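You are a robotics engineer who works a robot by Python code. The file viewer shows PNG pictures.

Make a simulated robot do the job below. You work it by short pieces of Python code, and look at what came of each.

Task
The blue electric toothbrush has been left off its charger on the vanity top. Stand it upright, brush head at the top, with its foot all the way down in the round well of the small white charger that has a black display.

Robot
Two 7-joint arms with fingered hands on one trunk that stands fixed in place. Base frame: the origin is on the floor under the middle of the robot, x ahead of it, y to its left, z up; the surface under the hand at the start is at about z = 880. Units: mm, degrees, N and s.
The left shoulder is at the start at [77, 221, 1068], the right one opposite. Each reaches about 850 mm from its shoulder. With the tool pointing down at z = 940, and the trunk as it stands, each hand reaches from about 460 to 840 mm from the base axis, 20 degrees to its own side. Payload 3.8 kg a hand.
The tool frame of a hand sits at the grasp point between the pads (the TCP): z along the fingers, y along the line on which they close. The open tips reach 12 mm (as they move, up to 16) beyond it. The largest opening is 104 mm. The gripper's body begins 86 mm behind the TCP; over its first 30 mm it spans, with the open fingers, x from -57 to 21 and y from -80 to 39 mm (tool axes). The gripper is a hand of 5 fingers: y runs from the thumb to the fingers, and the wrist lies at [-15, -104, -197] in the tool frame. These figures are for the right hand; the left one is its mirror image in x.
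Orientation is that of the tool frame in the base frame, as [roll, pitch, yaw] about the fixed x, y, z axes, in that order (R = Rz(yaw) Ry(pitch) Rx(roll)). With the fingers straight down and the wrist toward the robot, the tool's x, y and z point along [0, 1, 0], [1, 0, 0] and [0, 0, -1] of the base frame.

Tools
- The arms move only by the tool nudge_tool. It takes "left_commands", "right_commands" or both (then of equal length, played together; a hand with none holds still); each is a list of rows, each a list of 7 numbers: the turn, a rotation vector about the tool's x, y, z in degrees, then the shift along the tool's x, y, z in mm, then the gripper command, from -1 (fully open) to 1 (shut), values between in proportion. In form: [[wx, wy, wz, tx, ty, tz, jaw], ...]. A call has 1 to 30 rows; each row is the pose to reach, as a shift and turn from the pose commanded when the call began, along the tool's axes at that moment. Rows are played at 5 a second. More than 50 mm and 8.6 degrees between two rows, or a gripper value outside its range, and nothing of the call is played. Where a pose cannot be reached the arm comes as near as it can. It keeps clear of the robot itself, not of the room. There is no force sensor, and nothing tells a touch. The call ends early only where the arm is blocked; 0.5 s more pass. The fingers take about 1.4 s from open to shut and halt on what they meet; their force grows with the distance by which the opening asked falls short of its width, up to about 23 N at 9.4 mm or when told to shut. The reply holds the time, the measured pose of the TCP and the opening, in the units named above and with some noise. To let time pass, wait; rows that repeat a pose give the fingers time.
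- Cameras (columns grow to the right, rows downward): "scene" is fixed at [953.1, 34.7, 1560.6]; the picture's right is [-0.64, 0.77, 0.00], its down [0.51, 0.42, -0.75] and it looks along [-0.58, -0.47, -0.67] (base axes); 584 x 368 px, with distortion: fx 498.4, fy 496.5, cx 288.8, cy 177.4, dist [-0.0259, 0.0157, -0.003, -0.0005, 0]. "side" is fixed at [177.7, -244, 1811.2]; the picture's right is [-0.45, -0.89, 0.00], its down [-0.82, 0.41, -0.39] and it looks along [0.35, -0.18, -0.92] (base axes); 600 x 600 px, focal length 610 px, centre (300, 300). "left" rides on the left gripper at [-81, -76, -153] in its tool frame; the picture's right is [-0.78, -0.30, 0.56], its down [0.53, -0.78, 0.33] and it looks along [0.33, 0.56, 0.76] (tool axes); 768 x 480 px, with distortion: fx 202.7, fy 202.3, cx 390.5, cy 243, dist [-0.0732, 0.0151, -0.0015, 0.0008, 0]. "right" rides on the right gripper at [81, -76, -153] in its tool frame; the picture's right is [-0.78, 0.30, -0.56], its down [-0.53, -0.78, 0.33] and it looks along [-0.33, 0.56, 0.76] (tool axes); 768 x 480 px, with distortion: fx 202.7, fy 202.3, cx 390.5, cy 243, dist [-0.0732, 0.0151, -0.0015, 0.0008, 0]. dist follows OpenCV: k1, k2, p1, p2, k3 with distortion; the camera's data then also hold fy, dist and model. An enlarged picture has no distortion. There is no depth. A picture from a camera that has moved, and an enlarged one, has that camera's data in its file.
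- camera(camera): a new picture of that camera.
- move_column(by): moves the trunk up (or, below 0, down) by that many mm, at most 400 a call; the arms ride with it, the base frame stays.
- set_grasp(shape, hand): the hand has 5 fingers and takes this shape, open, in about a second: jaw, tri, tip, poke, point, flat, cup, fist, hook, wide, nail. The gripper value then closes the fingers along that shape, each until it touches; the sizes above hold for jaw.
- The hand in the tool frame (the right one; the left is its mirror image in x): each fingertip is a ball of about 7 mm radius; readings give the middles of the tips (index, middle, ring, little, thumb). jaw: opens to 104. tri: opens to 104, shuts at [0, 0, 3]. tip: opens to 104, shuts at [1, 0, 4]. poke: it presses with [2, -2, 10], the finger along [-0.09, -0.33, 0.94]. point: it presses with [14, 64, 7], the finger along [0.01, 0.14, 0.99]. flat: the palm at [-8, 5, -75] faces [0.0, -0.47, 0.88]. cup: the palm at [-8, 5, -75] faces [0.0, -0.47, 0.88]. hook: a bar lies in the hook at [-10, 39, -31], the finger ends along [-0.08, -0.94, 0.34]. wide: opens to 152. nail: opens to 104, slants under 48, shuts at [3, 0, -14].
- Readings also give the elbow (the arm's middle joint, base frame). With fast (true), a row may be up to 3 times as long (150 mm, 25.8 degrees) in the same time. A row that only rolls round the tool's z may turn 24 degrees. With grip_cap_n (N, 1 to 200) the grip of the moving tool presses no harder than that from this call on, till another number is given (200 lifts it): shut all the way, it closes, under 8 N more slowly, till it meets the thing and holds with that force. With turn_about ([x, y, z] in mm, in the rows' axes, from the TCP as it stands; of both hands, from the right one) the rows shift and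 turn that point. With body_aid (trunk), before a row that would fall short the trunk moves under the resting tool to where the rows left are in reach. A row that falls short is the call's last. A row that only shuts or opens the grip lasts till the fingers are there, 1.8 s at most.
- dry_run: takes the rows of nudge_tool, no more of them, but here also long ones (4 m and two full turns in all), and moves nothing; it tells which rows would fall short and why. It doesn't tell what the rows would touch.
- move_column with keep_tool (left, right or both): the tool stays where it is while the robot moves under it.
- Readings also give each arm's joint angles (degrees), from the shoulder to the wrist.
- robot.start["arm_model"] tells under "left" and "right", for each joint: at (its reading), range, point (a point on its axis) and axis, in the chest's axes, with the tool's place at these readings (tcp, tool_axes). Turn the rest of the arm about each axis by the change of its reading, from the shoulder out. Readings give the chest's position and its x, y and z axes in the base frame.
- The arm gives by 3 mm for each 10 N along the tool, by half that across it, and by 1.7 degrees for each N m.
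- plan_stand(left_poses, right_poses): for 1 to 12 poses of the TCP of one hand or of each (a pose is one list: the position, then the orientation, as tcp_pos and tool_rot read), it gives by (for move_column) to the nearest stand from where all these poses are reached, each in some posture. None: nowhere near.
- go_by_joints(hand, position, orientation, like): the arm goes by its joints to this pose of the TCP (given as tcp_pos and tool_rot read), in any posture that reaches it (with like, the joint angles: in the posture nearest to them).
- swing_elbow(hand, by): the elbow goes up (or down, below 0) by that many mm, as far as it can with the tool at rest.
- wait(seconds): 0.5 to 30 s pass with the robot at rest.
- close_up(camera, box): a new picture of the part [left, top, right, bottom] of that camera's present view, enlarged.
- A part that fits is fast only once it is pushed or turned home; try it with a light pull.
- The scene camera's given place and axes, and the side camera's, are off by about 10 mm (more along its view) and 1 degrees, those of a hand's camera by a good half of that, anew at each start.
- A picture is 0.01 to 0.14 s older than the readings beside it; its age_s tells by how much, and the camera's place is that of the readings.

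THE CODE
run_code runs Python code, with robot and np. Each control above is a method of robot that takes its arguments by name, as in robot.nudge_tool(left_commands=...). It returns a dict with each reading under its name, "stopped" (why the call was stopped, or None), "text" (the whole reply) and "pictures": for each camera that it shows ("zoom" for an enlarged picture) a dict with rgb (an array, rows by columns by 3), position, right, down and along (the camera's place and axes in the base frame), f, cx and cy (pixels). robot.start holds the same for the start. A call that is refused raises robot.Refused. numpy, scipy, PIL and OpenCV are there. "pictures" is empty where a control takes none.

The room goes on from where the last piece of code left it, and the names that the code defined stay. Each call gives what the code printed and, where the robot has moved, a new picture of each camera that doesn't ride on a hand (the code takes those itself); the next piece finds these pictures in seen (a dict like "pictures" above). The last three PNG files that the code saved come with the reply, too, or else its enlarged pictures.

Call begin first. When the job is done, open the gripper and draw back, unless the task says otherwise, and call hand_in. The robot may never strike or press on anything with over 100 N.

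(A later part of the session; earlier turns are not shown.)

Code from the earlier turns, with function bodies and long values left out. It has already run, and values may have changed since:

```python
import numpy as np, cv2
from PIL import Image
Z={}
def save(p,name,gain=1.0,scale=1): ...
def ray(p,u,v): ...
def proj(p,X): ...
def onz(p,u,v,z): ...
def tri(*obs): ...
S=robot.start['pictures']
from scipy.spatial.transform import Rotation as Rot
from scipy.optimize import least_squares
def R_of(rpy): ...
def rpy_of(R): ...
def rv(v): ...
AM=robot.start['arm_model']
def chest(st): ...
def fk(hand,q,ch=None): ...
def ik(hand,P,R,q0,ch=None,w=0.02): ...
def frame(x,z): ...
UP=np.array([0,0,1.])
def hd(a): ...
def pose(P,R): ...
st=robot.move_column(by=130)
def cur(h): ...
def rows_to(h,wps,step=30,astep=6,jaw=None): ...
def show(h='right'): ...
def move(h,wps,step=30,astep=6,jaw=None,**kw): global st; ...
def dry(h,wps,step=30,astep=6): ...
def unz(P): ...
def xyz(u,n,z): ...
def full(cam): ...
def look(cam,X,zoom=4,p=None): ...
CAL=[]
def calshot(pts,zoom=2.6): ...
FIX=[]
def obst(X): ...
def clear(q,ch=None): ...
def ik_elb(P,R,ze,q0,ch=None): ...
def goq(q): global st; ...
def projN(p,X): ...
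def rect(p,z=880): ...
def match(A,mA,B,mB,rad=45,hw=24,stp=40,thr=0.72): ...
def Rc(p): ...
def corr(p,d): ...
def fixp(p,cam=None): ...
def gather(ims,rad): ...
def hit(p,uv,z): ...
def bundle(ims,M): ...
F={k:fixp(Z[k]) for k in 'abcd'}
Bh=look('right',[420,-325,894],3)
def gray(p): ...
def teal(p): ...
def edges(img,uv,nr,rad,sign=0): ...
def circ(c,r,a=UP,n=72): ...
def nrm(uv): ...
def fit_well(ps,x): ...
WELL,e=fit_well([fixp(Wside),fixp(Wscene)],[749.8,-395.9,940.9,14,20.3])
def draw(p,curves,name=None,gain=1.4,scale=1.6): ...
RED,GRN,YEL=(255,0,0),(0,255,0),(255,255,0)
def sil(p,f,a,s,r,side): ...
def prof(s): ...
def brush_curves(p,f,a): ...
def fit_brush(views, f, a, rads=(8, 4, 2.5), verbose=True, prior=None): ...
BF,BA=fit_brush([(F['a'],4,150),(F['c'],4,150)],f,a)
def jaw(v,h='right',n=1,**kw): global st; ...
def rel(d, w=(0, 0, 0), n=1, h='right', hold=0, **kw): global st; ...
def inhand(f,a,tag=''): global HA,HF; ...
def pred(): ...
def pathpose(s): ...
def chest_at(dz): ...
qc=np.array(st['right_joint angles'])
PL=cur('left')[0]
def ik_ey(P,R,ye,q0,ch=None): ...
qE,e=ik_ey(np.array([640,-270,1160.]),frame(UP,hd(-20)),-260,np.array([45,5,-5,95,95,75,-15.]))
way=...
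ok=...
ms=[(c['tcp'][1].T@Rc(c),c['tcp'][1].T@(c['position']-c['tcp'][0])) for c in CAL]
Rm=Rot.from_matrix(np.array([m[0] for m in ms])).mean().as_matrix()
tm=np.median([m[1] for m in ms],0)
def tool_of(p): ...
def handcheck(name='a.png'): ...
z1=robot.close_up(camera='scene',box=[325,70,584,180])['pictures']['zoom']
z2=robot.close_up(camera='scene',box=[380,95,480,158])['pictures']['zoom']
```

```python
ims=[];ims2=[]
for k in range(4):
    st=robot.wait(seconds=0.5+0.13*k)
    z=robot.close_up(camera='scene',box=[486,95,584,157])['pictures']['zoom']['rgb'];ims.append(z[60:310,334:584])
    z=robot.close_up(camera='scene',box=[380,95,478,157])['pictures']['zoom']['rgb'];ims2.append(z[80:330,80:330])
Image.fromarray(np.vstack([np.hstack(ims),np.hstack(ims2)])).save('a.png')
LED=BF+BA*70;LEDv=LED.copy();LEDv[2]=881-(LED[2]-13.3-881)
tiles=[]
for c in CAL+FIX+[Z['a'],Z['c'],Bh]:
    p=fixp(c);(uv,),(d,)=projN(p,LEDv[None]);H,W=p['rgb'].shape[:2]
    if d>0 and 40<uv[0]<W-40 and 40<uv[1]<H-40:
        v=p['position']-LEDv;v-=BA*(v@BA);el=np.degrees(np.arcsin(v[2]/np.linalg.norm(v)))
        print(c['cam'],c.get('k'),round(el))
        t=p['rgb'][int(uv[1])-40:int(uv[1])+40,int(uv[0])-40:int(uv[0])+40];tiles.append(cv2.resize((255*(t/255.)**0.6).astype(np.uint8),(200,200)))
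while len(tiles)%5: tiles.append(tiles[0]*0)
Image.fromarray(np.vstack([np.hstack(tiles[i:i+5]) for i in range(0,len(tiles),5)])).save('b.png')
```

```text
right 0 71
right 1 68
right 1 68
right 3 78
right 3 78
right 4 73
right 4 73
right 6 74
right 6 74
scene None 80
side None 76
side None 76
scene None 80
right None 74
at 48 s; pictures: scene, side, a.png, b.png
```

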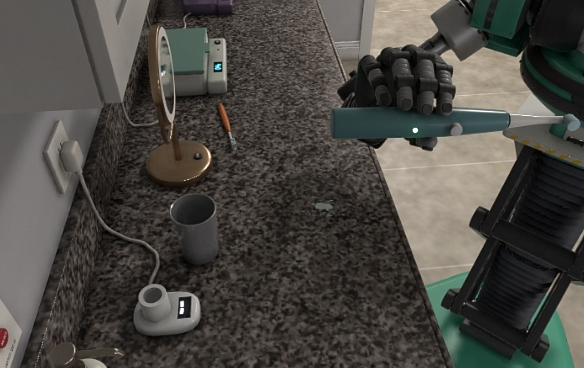

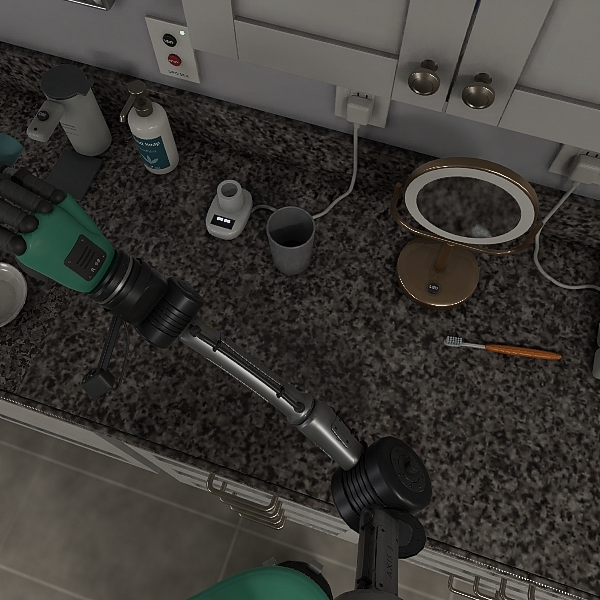

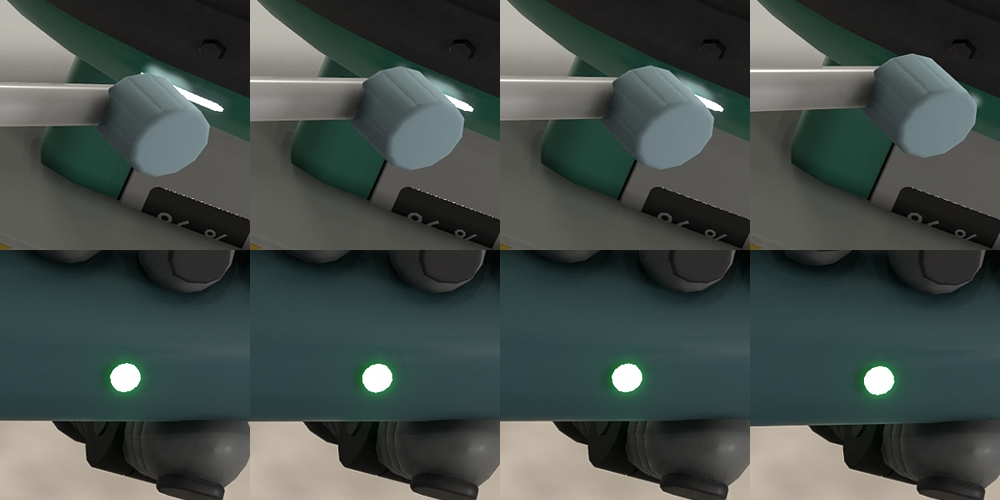

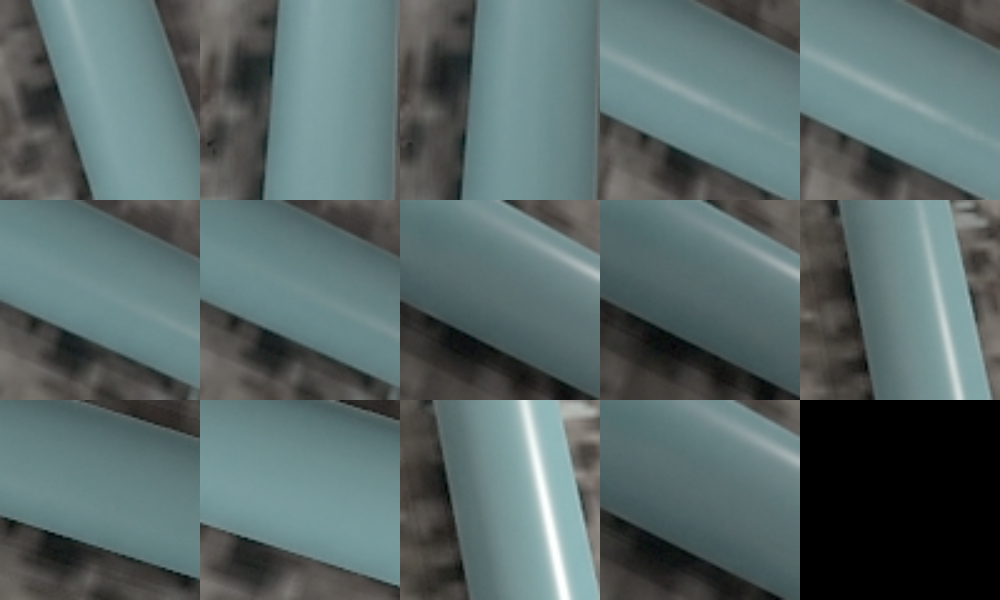

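```python
print(st['right_fingertips'],st['right_grip_width'])
for q in way[5:]: goq(q)
print(st['right_fingertips'],st['right_grip_width'])
def measure(rads=(25,12,5,2.5),sides=(4,150),draw_=True,useside=True):
    f,a=pred()
    p=full('right');P,R=tool_of(p);z=look('right',P+R@[0,0,0],2.8,p);H1=fixp(z)
    H2=fixp(look('scene',f+a*80,2.5));V=[(H1,88,150),(H2,4,150)]
    if useside: H3=fixp(look('side',f+a*90,3.5));V.append((H3,*sides))
    f,a=fit_brush(V,f,a,rads=rads);inhand(f,a)
    if draw_:
        for v,nm in zip(V,'abc'): draw(v[0],brush_curves(v[0],f,a),nm+'.png',1.5,1.3)
    return f,a
f,a=measure(sides=(100,150))
```

```text
[[5.7, 15.9, 3.9], [-10.9, 15.1, 3.7], [-27.1, 15.7, -0.5], [-43.4, 11.6, -11.6], [0.7, -18.1, 3.2]] 18.1
t 49.9 right P [ 609.1 -231.  1373.4] x [-0.611  0.598  0.518] z [0.771 0.304 0.559] w 18.0 
  q [46.5, 29.9, -26.2, 98.1, 86.7, 44.4, -8.0] elbow [224.3, -357.4, 1033.4] chest [-7.0, 0.1, 1212.8] stopped None
t 51.7 right P [ 639.7 -270.8 1161.3] x [0.003 0.002 1.   ] z [ 0.939 -0.344 -0.002] w 18.1 
  q [44.3, 10.8, -29.9, 91.2, 119.9, 91.6, -30.1] elbow [236.8, -263.2, 1003.7] chest [-6.1, -0.1, 1213.6] stopped None
[[5.7, 15.9, 3.9], [-10.9, 15.1, 3.7], [-27.2, 15.7, -0.4], [-43.4, 11.6, -11.6], [0.5, -16.5, 1.8]] 18.1
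foot [ 645.636 -265.91  1074.726] axis [-0.0839, -0.0415, 0.9956] n [84, 197, 68] med px [0.26, 0.25, 0.96]
 in tool: foot [-86.547  -6.861   4.093] axis [0.9953, 0.0704, -0.0668]
at 52 s; pictures: scene, side, a.png, b.png, c.png
```

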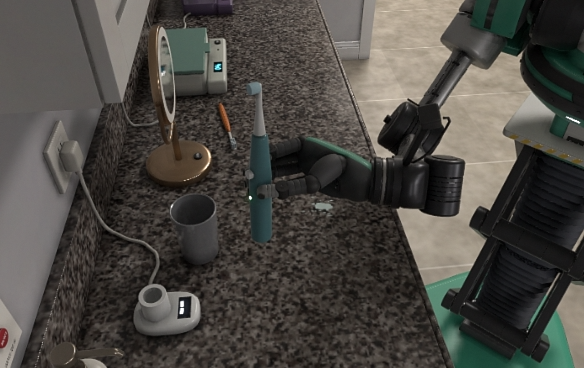

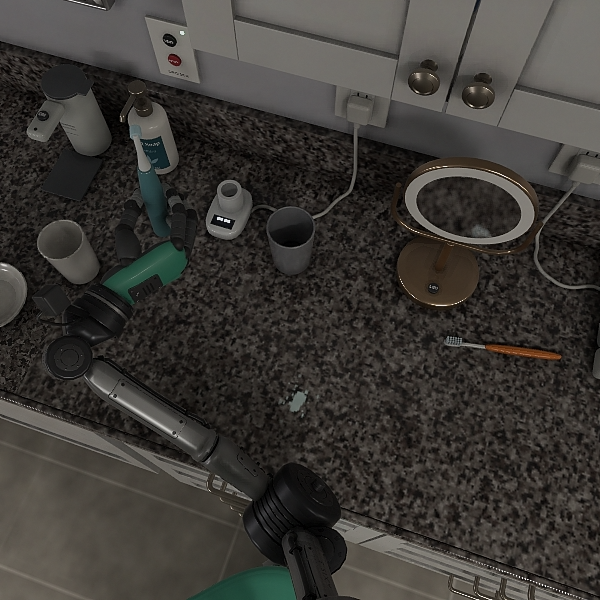

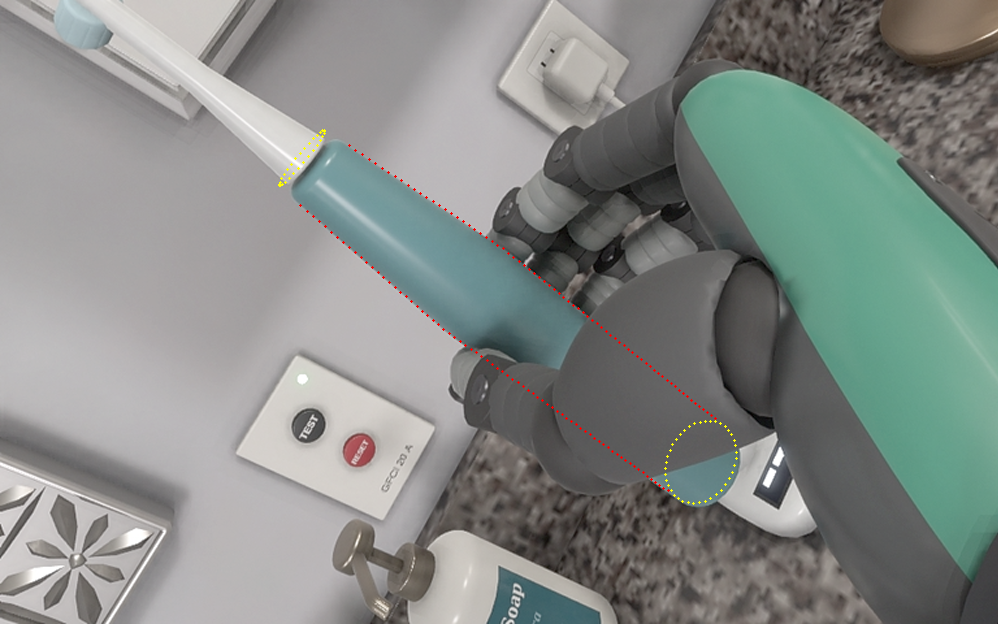

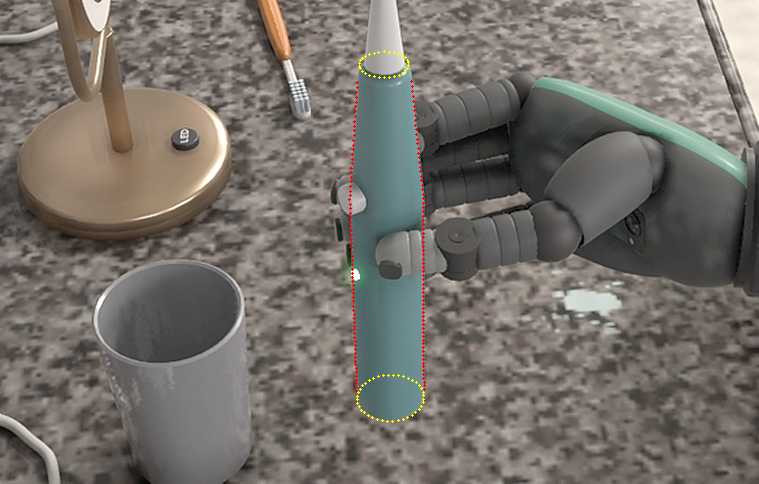

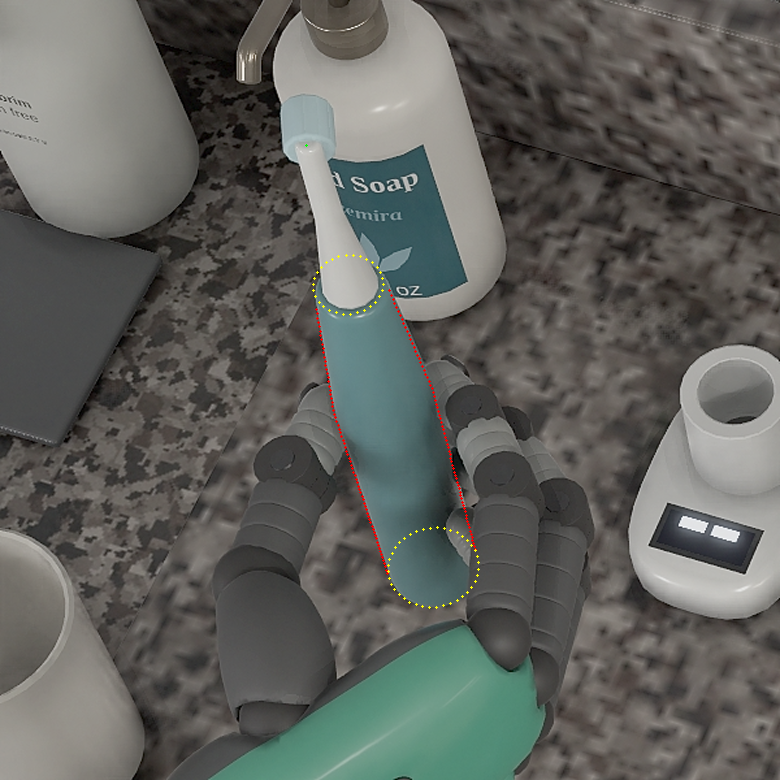

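```python
CUP,e=tri((F['b'],443,270),(fixp(S['scene'],'scene'),194,210));print(CUP,e,np.linalg.norm(onz(F['b'],541,270,CUP[2])-CUP))
def upright(psi):
    R=frame(UP,hd(psi));a=R@HA;ax=np.cross(a,UP);return rv(ax/np.linalg.norm(ax)*np.degrees(np.arcsin(np.linalg.norm(ax))))@R
for psi in (-15,-20,-25,-30,-35):
    R=upright(psi);P=np.r_[WELL[:2],903]-R@HF
    print('psi',psi,'cup in tool',R.T@(CUP-P))
    for dz in (70,90,110):
        ch=chest_at(dz);s=''
        for ye in (-230,-270):
            q,e=ik_ey(P,R,ye,np.array([60,5,-20,60,110,75,-10.]),ch);J=fk('right',q,ch)[2];s+=f' | {q.round(0)} {e:.1f} elb {J[3].round(0)}'
        print('  ',dz,s)
```

```text
[ 615.  -444.2  984.7] [0.9, 0.9] 38.294676922628234
psi -15 cup in tool [ -18.831   79.893 -118.516]
   70  | [ 48.   2.   2.  63. 101.  51. -23.] 0.0 elb [ 260. -230.  938.] | [ 49.  11. -12.  63. 114.  59. -19.] 0.0 elb [ 260. -270.  944.]
   90  | [ 48.   2.   2.  57.  97.  50. -16.] 0.0 elb [ 258. -230.  965.] | [ 49.  11. -14.  57. 113.  58. -14.] 0.0 elb [ 258. -270.  971.]
   110  | [ 48.   2.   2.  50.  93.  49. -10.] 0.0 elb [ 258. -230.  994.] | [ 50.  11. -18.  50. 112.  58.  -7.] 0.0 elb [ 259. -270. 1002.]
psi -20 cup in tool [ -19.027   89.826 -110.96 ]
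   70  | [ 51.   2.  -1.  58. 100.  58. -18.] 0.0 elb [ 272. -230.  951.] | [ 53.  11. -18.  58. 115.  66. -15.] 0.0 elb [ 274. -270.  959.]
   90  | [ 52.   2.  -1.  51.  97.  57. -12.] 0.0 elb [ 271. -230.  979.] | [ 54.  12. -21.  51. 116.  66. -10.] 0.0 elb [ 273. -270.  988.]
   110  | [53.  2. -2. 43. 93. 57. -6.] 0.0 elb [ 273. -230. 1012.] | [ 56.  12. -29.  43. 119.  66.  -3.] 0.0 elb [ 276. -270. 1024.]
psi -25 cup in tool [ -19.118   99.066 -102.571]
   70  | [ 56.   2.  -5.  51.  99.  65. -14.] 0.0 elb [ 286. -230.  968.] | [ 58.  12. -25.  51. 119.  73. -11.] 0.0 elb [ 290. -270.  979.]
   90  | [57.  2. -6. 43. 98. 64. -8.] 0.0 elb [ 287. -230. 1000.] | [ 60.  13. -34.  43. 124.  74.  -4.] 0.0 elb [ 291. -270. 1014.]
   110  | [ 60.   3. -10.  31.  98.  65.   0.] 0.0 elb [ 291. -230. 1040.] | [ 68.  15. -63.  31. 147.  76.   8.] 0.0 elb [ 302. -270. 1068.]
psi -30 cup in tool [-19.103 107.545 -93.411]
   70  | [ 61.   3. -10.  41. 102.  72.  -9.] 0.0 elb [ 303. -230.  991.] | [ 66.  13. -41.  41. 131.  81.  -4.] 0.0 elb [ 309. -270. 1010.]
   90  | [ 64.   3. -16.  30. 105.  72.  -1.] 0.0 elb [ 307. -230. 1033.] | [ 76.  15. -78.  30. 163.  83.   9.] 0.2 elb [ 319. -266. 1070.]
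   110  | [ 75.   6. -80.  13. 163.  74.  13.] 3.9 elb [ 316. -221. 1091.] | [ 75.   8. -79.  17. 163.  76.  12.] 4.6 elb [ 315. -232. 1089.]
psi -35 cup in tool [-18.983 115.197 -83.551]
   70  | [ 71.   5. -28.  26. 117.  80.  -1.] 0.0 elb [ 324. -230. 1034.] | [ 80.  12. -76.  27. 163.  87.   6.] 0.8 elb [ 331. -254. 1058.]
   90  | [ 79.   5. -77.  13. 163.  79.  10.] 5.8 elb [ 326. -216. 1080.] | [ 78.   7. -77.  16. 163.  81.  10.] 6.2 elb [ 325. -226. 1078.]
   110  | [ 73.   2. -42.  11. 128.  75.   9.] 15.9 elb [ 316. -214. 1094.] | [ 75.   5. -71.  13. 157.  77.  11.] 16.0 elb [ 316. -219. 1093.]
at 52 s; pictures: none, as the robot has not moved
```

```python
PSI=-25
R=upright(PSI);Pa=np.r_[WELL[:2],996]-R@HF-hd(-45)*25
q,e=ik_ey(Pa,R,-260,np.array(st['right_joint angles']));print(Pa,q,e,fk('right',q)[2][3],clear(q))
P,_=cur('right')
wp=[(P+(Pa-P)*0.5+[0,10,10],R)]
dry('right',wp+[(Pa,R)],step=12,astep=2)
move('right',wp,step=12,astep=2)
if st['right_elbow'][2]>975:
    move('right',[(Pa,R)],step=12,astep=2)
f,a=measure(sides=(4,150))
```

```text
[ 733.251 -379.652 1082.895] [ 55.076   9.947 -23.36   53.367 117.579  74.634 -15.316] 4.12717270068603e-13 [ 274.387 -260.    1047.664] (38, 'hand11', 'cab')
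every row is in reach
right fingertips at the last pose, as now bent (base frame): [[732.0, -394.0, 1090.0], [730.0, -395.0, 1073.0], [725.0, -394.0, 1057.0], [714.0, -386.0, 1042.0], [743.0, -365.0, 1082.0]]
t 53.3 right P [ 687.6 -314.7 1133.8] x [0.091 0.035 0.995] z [ 0.902 -0.425 -0.068] w 18.1 
  q [50.6, 9.6, -27.5, 73.5, 119.6, 87.3, -27.0] elbow [261.1, -258.3, 1028.3] chest [-5.7, -0.1, 1213.5] stopped None
t 55.4 right P [ 731.2 -380.5 1080.4] x [0.089 0.035 0.995] z [ 0.903 -0.424 -0.066] w 18.1 
  q [55.6, 11.8, -26.9, 53.9, 120.9, 76.2, -14.5] elbow [273.0, -266.8, 1047.5] chest [-5.6, -0.3, 1213.1] stopped None
foot [ 731.184 -378.495  995.352] axis [-0.0201, -0.0103, 0.9997] n [83, 200, 152] med px [0.76, 0.25, 0.47]
 in tool: foot [-84.587  -7.741   4.727] axis [0.993, 0.0875, -0.0795]
at 55 s; pictures: scene, side, a.png, b.png, c.png
```

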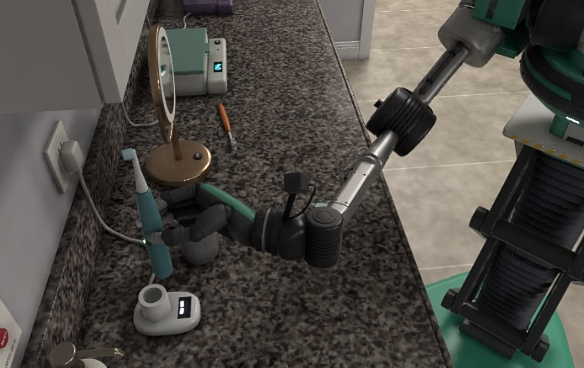

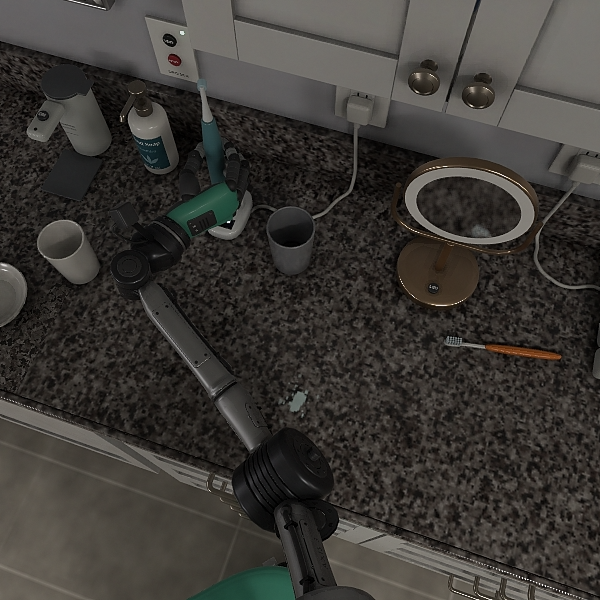

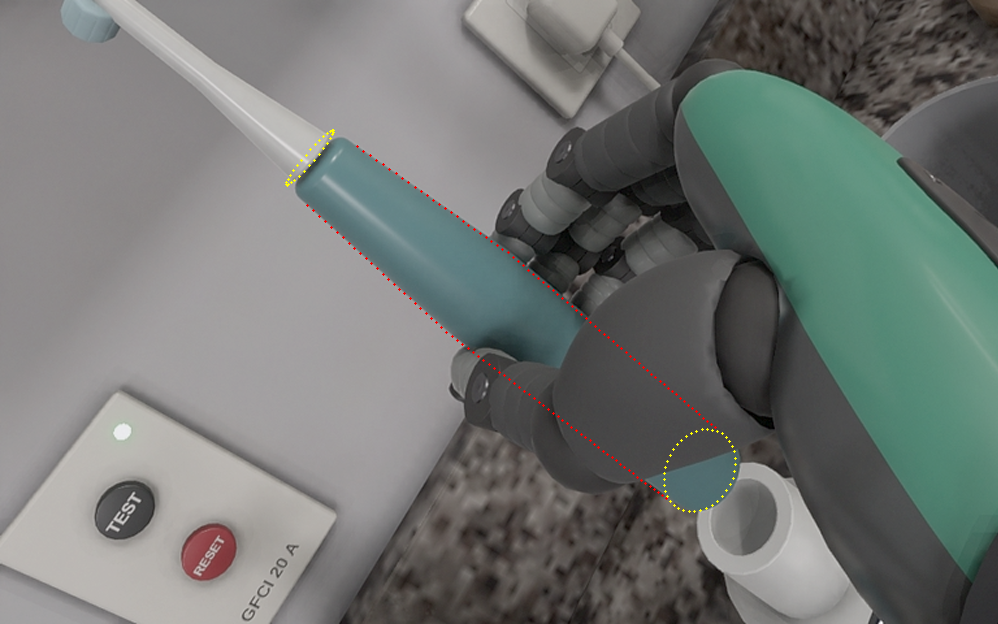

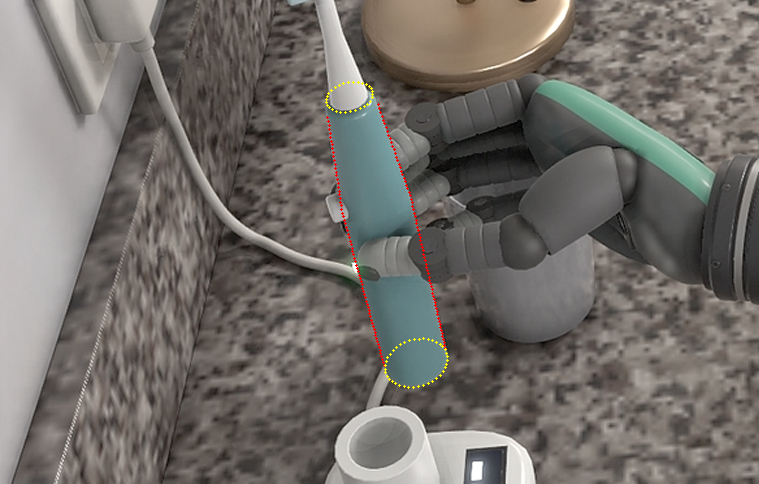

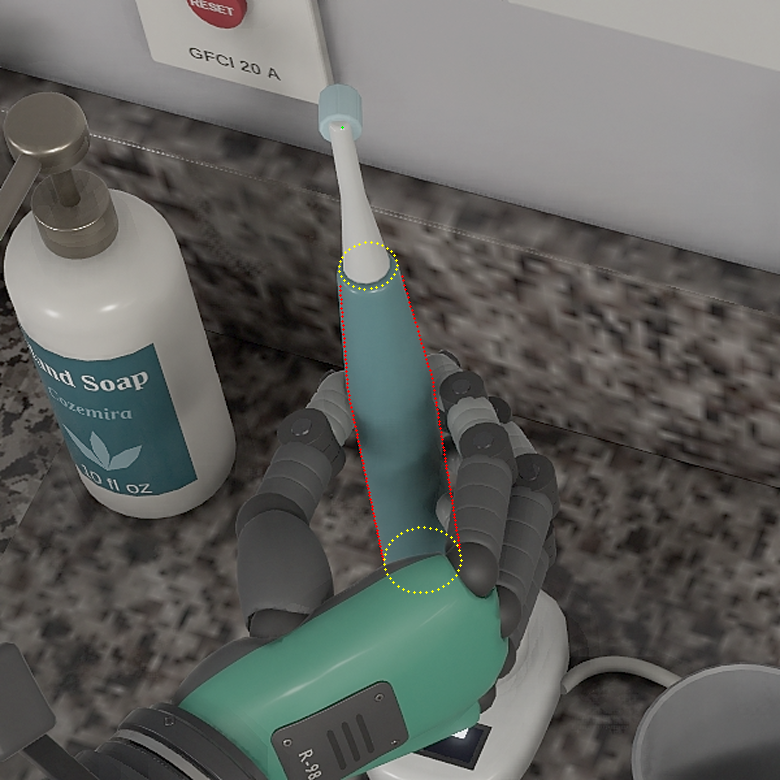

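```python
def measure(rads=(12,5,2.5),sides=(12,150),draw_=True,zs=3.2):
    f,a=pred()
    H2=fixp(look('scene',f+a*55,zs));H3=fixp(look('side',f+a*80,5.5));V=[(H2,4,150),(H3,*sides)]
    f,a=fit_brush(V,f,a,rads=rads);inhand(f,a)
    print('   foot - well top',f-WELL[:3],'tilt deg',np.degrees(a[:2]))
    if draw_:
        for v,nm,sc in zip(V,'ab',(1.8,1.3)): draw(v[0],brush_curves(v[0],f,a)+[(circ(WELL[:3],WELL[3]),GRN)],nm+'.png',1.5,sc)
    return f,a
def handpic(): return robot.close_up(camera='right',box=[230,150,530,380])['pictures']['zoom']['rgb']
h0=handpic()
st=robot.move_column(by=-45,keep_tool='right');show()
f,a=measure(draw_=False);h1=handpic()
for k in range(3):
    st=robot.wait(seconds=2);print(st['t'],st['right_fingertips'],st['right_tcp_pos'])
    f,a=measure(draw_=k==2)
h2=handpic()
Image.fromarray(np.dstack([h0.mean(2),h1.mean(2),h2.mean(2)]).astype(np.uint8)).save('c.png')
```

```text
t 56.8 right P [ 733.8 -380.2 1083. ] x [0.091 0.035 0.995] z [ 0.904 -0.422 -0.068] w 18.1 
  q [57.6, 13.7, -25.2, 63.7, 123.3, 78.9, -23.0] elbow [283.4, -277.2, 1001.5] chest [6.8, -0.2, 1168.7] stopped None
foot [ 732.217 -377.929  995.728] axis [-0.0168, -0.0101, 0.9998] n [197, 139] med px [0.24, 0.46]
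 in tool: foot [-86.919  -7.542   3.505] axis [0.9932, 0.0865, -0.0784]
   foot - well top [-17.468  18.007  54.788] tilt deg [-0.961 -0.577]
58.8 [[5.4, 14.3, 2.5], [-11.1, 15.2, 2.7], [-27.0, 15.8, -0.1], [-43.4, 11.6, -11.6], [0.1, -16.1, 2.5]] [731.8, -380.2, 1082.7]
foot [ 730.871 -378.121  994.807] axis [-0.0153, -0.0088, 0.9998] n [197, 139] med px [0.23, 0.42]
 in tool: foot [-87.485  -7.685   4.219] axis [0.9934, 0.0848, -0.0776]
   foot - well top [-18.814  17.815  53.867] tilt deg [-0.874 -0.506]
60.8 [[5.4, 14.3, 2.5], [-11.1, 15.2, 2.7], [-27.0, 15.8, -0.1], [-43.4, 11.6, -11.6], [0.1, -16.1, 2.5]] [731.8, -380.2, 1082.7]
foot [ 730.849 -378.151  994.662] axis [-0.0152, -0.0086, 0.9998] n [197, 139] med px [0.24, 0.45]
 in tool: foot [-87.632  -7.659   4.221] axis [0.9934, 0.0846, -0.0777]
   foot - well top [-18.837  17.786  53.721] tilt deg [-0.872 -0.493]
62.8 [[5.4, 14.3, 2.5], [-11.1, 15.2, 2.7], [-27.0, 15.8, -0.1], [-43.4, 11.6, -11.6], [0.1, -16.1, 2.5]] [731.8, -380.2, 1082.6]
foot [ 730.848 -378.162  994.635] axis [-0.0151, -0.0085, 0.9998] n [197, 139] med px [0.25, 0.45]
 in tool: foot [-87.56   -7.643   4.22 ] axis [0.9934, 0.0845, -0.0776]
   foot - well top [-18.837  17.774  53.695] tilt deg [-0.867 -0.489]
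at 63 s; pictures: scene, side, a.png, b.png, c.png
```

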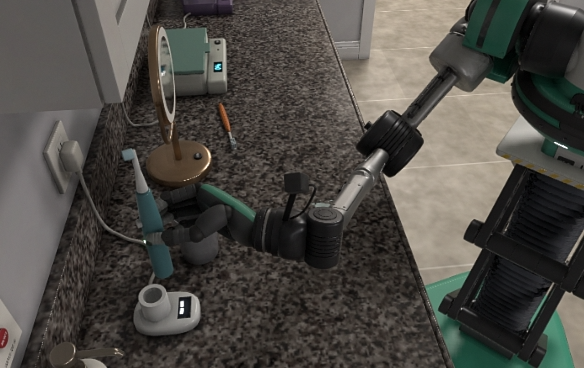

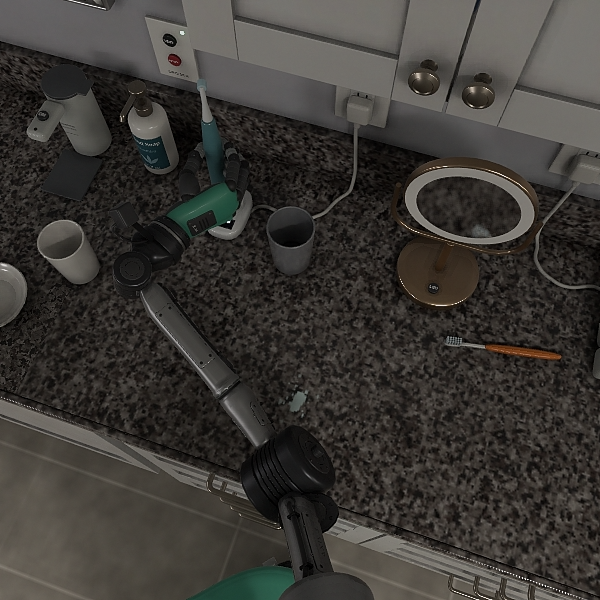

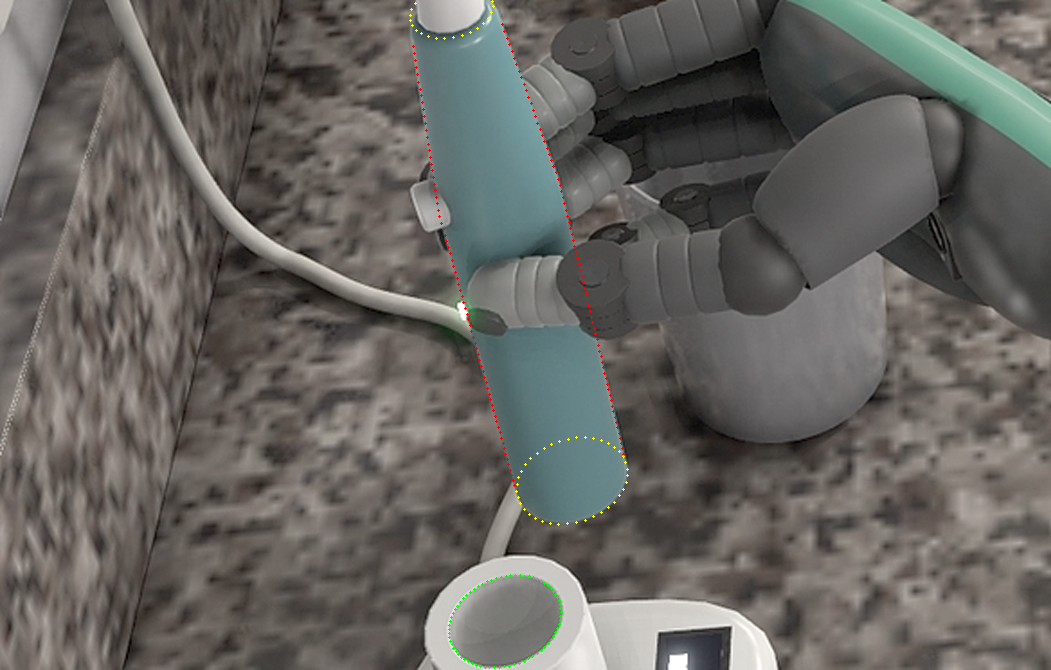

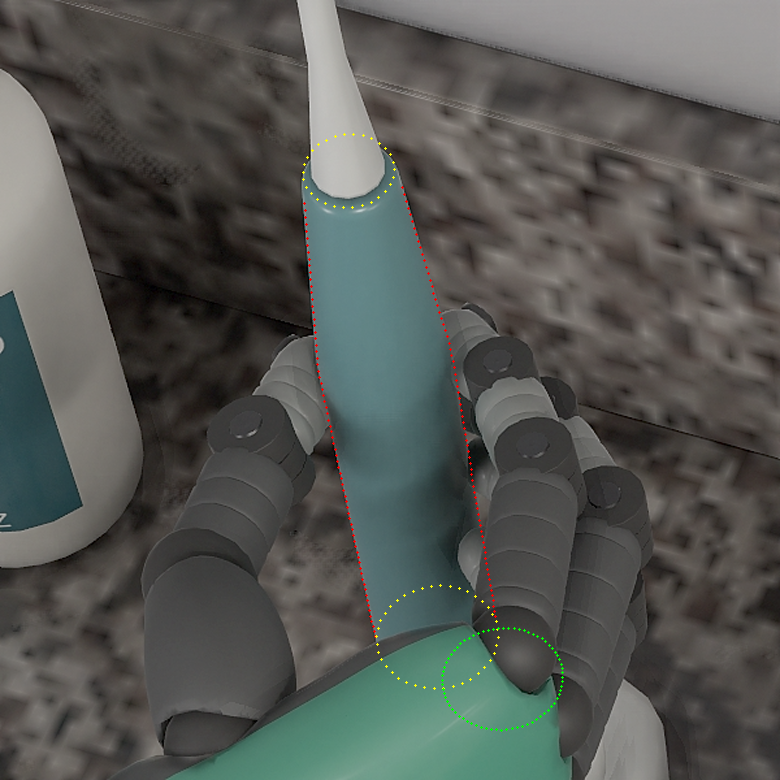

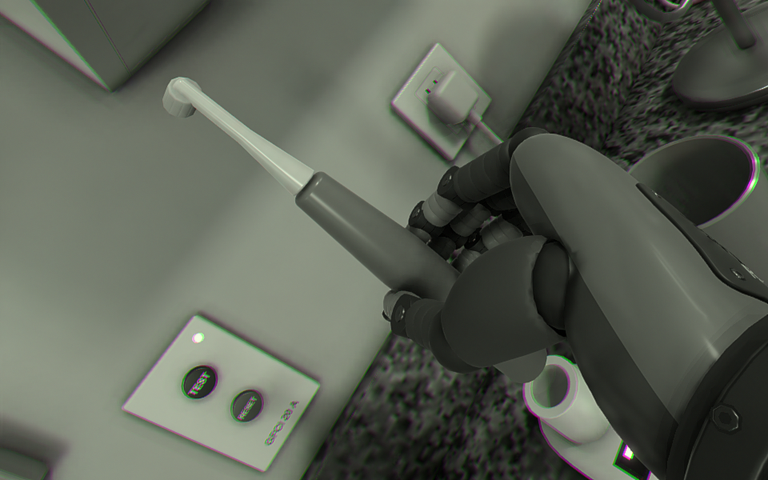

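```python
def servo(f,a,target,n=4,tilt=1.0,settle=1.5):
    global st
    P,R=cur('right');w=np.degrees(np.cross(a,UP))*tilt
    d=(np.array(target)-rv(w)@(f-P))-P
    print('shift',d,'turn',w)
    rel(d,w,n=n)
    st=robot.wait(seconds=settle)
servo(f,a,WELL[:3]+[0,0,30],n=8,settle=1)
f,a=measure(draw_=False)
servo(f,a,WELL[:3]+[0,0,12],n=6)
f,a=measure(sides=(25,150))
Hh=fixp(look('right',WELL[:3]+[0,0,8],6));draw(Hh,brush_curves(Hh,f,a)+[(circ(WELL[:3],WELL[3]),GRN)],'c.png',1.5,1.4);
```

```text
shift [ 20.168 -17.024 -23.705] turn [-0.489  0.867  0.   ]
t 64.7 right P [ 753.  -395.9 1057.6] x [0.095 0.04  0.995] z [ 0.902 -0.426 -0.069] w 17.2 
  q [60.9, 12.6, -25.6, 52.4, 121.7, 74.2, -17.0] elbow [292.3, -273.9, 1016.3] chest [6.5, -0.1, 1168.6] stopped None
foot [ 751.584 -395.312  971.165] axis [-0.0145, 0.0045, 0.9999] n [193, 140] med px [0.24, 0.47]
 in tool: foot [-86.482  -6.387   4.69 ] axis [0.9934, 0.0794, -0.0826]
   foot - well top [ 1.899  0.625 30.225] tilt deg [-0.832  0.259]
shift [ -0.638  -1.017 -18.253] turn [ 0.259  0.832 -0.   ]
t 67.2 right P [ 751.  -397.6 1039.9] x [0.109 0.04  0.993] z [ 0.902 -0.424 -0.082] w 17.2 
  q [59.9, 12.3, -25.5, 51.2, 121.1, 73.7, -15.7] elbow [293.6, -269.7, 1012.3] chest [6.5, -0.0, 1168.6] stopped None
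foot [ 750.022 -397.077  953.841] axis [-0.0056, 0.0158, 0.9999] n [191, 131] med px [0.25, 0.5]
 in tool: foot [-85.547  -7.243   6.049] axis [0.9931, 0.071, -0.0938]
   foot - well top [ 0.337 -1.14  12.901] tilt deg [-0.323  0.902]
at 69 s; pictures: scene, side, a.png, b.png, c.png
```

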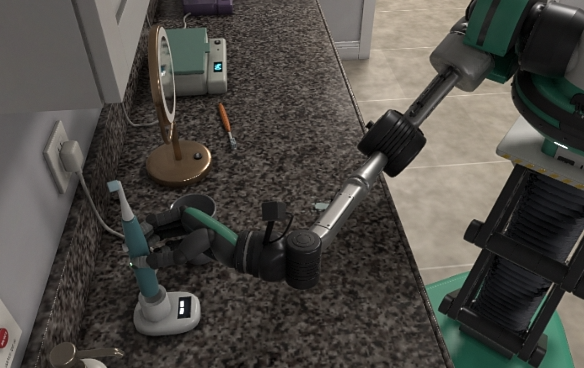

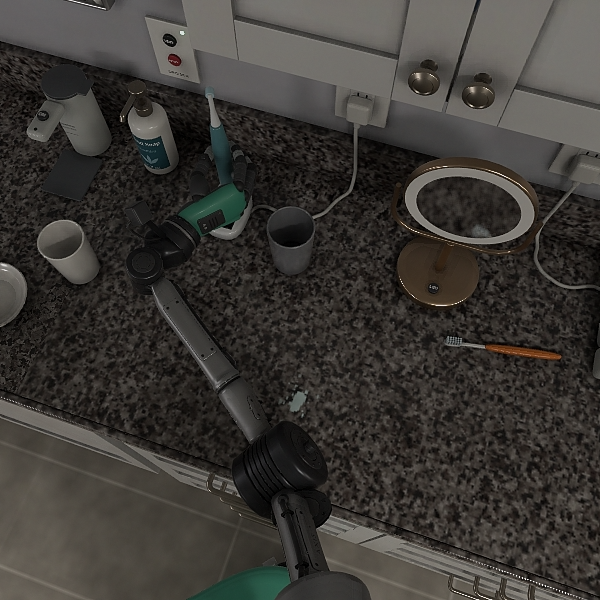

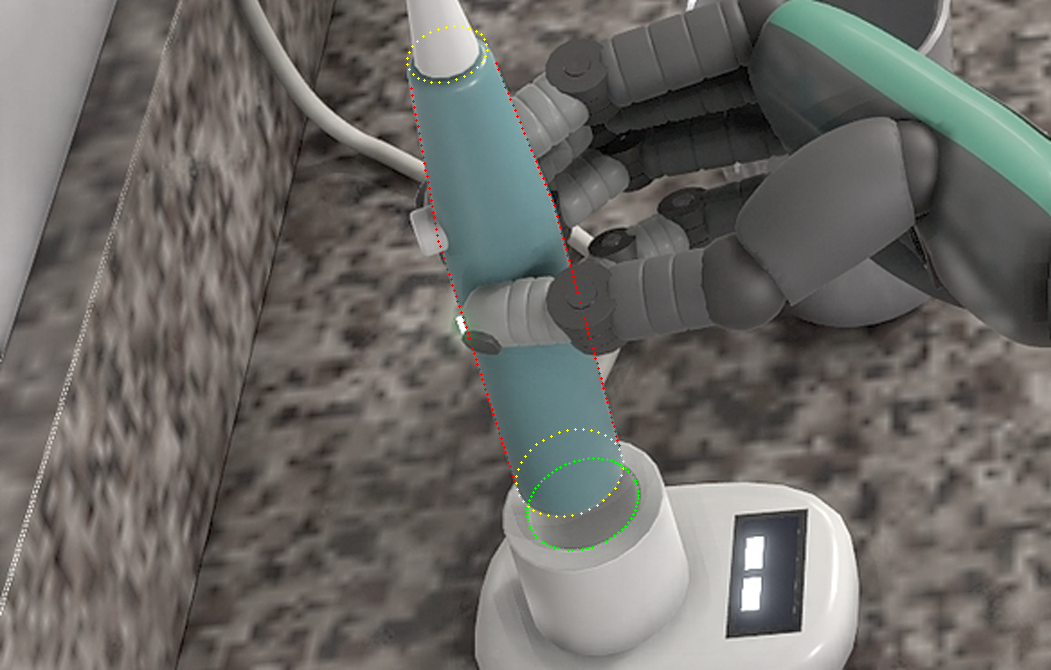

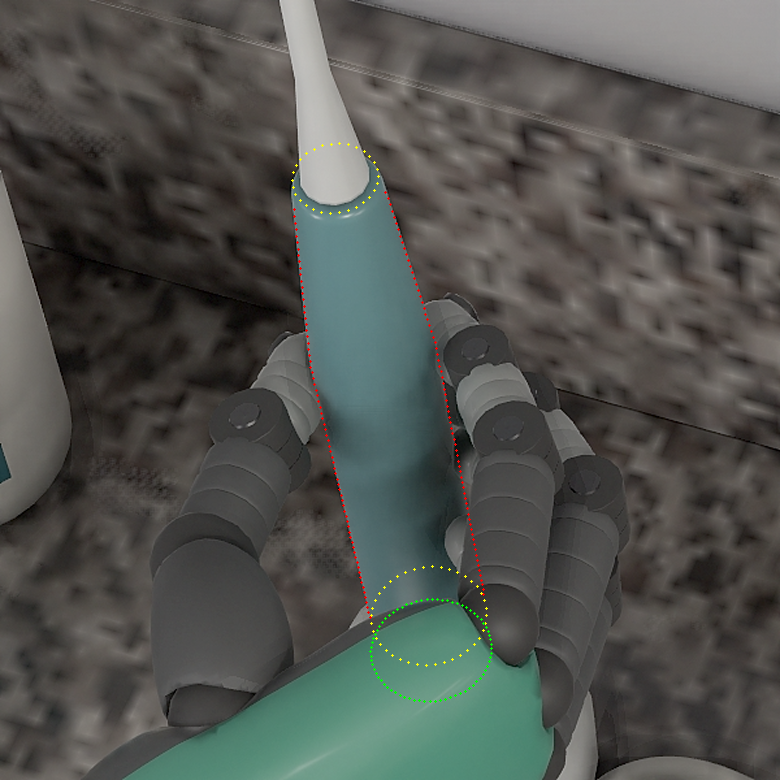

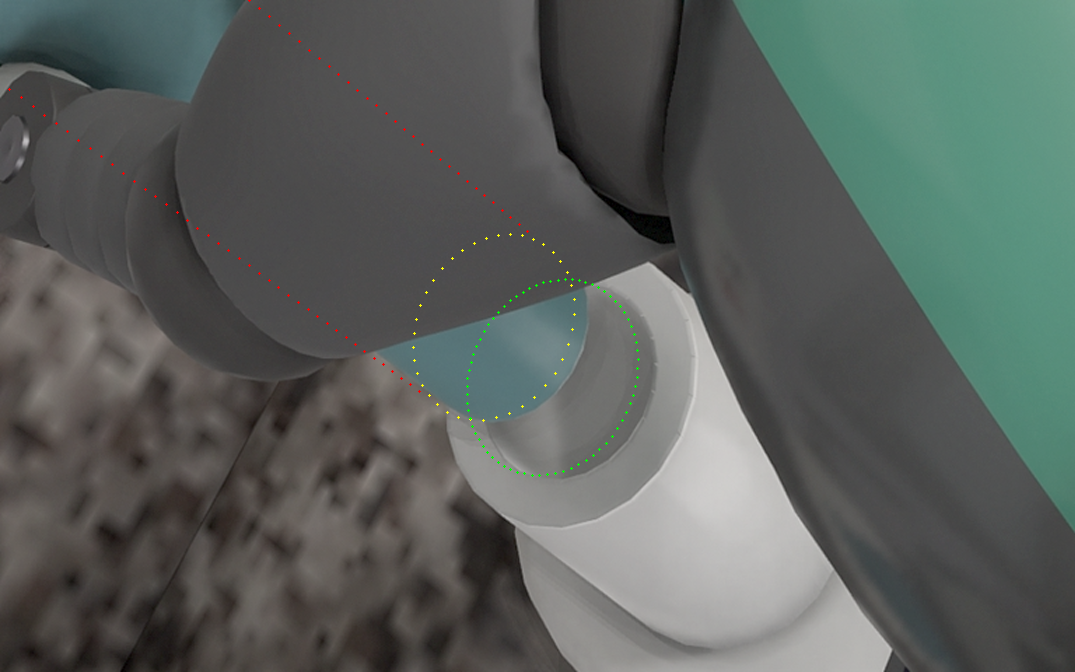

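```python
servo(f,a,WELL[:3]+[0,0,4.5],n=4)
print(st['right_fingertips'])
f,a=measure(sides=(25,150))
Hh=fixp(look('right',WELL[:3]+[0,0,8],6));draw(Hh,[],'c.png',1.5,1.4);
```

```text
shift [ 0.149 -0.215 -8.426] turn [ 0.902  0.323 -0.   ]
t 70.0 right P [ 752.1 -397.1 1032. ] x [0.122 0.027 0.992] z [ 0.9   -0.424 -0.099] w 16.5 
  q [59.4, 12.1, -25.0, 51.3, 121.5, 73.6, -16.1] elbow [290.5, -267.8, 1009.3] chest [6.5, -0.1, 1168.6] stopped None
[[4.5, 15.1, 4.0], [-11.1, 15.2, 2.7], [-27.4, 14.8, 0.4], [-43.4, 11.6, -11.6], [1.4, -15.6, 3.6]]
foot [ 748.952 -392.536  945.122] axis [-0.0005, -0.0356, 0.9994] n [189, 133] med px [0.27, 0.49]
 in tool: foot [-86.589  -9.441   3.588] axis [0.9905, 0.1079, -0.0854]
   foot - well top [-0.733  3.401  4.182] tilt deg [-0.026 -2.042]
at 71 s; pictures: scene, side, a.png, b.png, c.png
```

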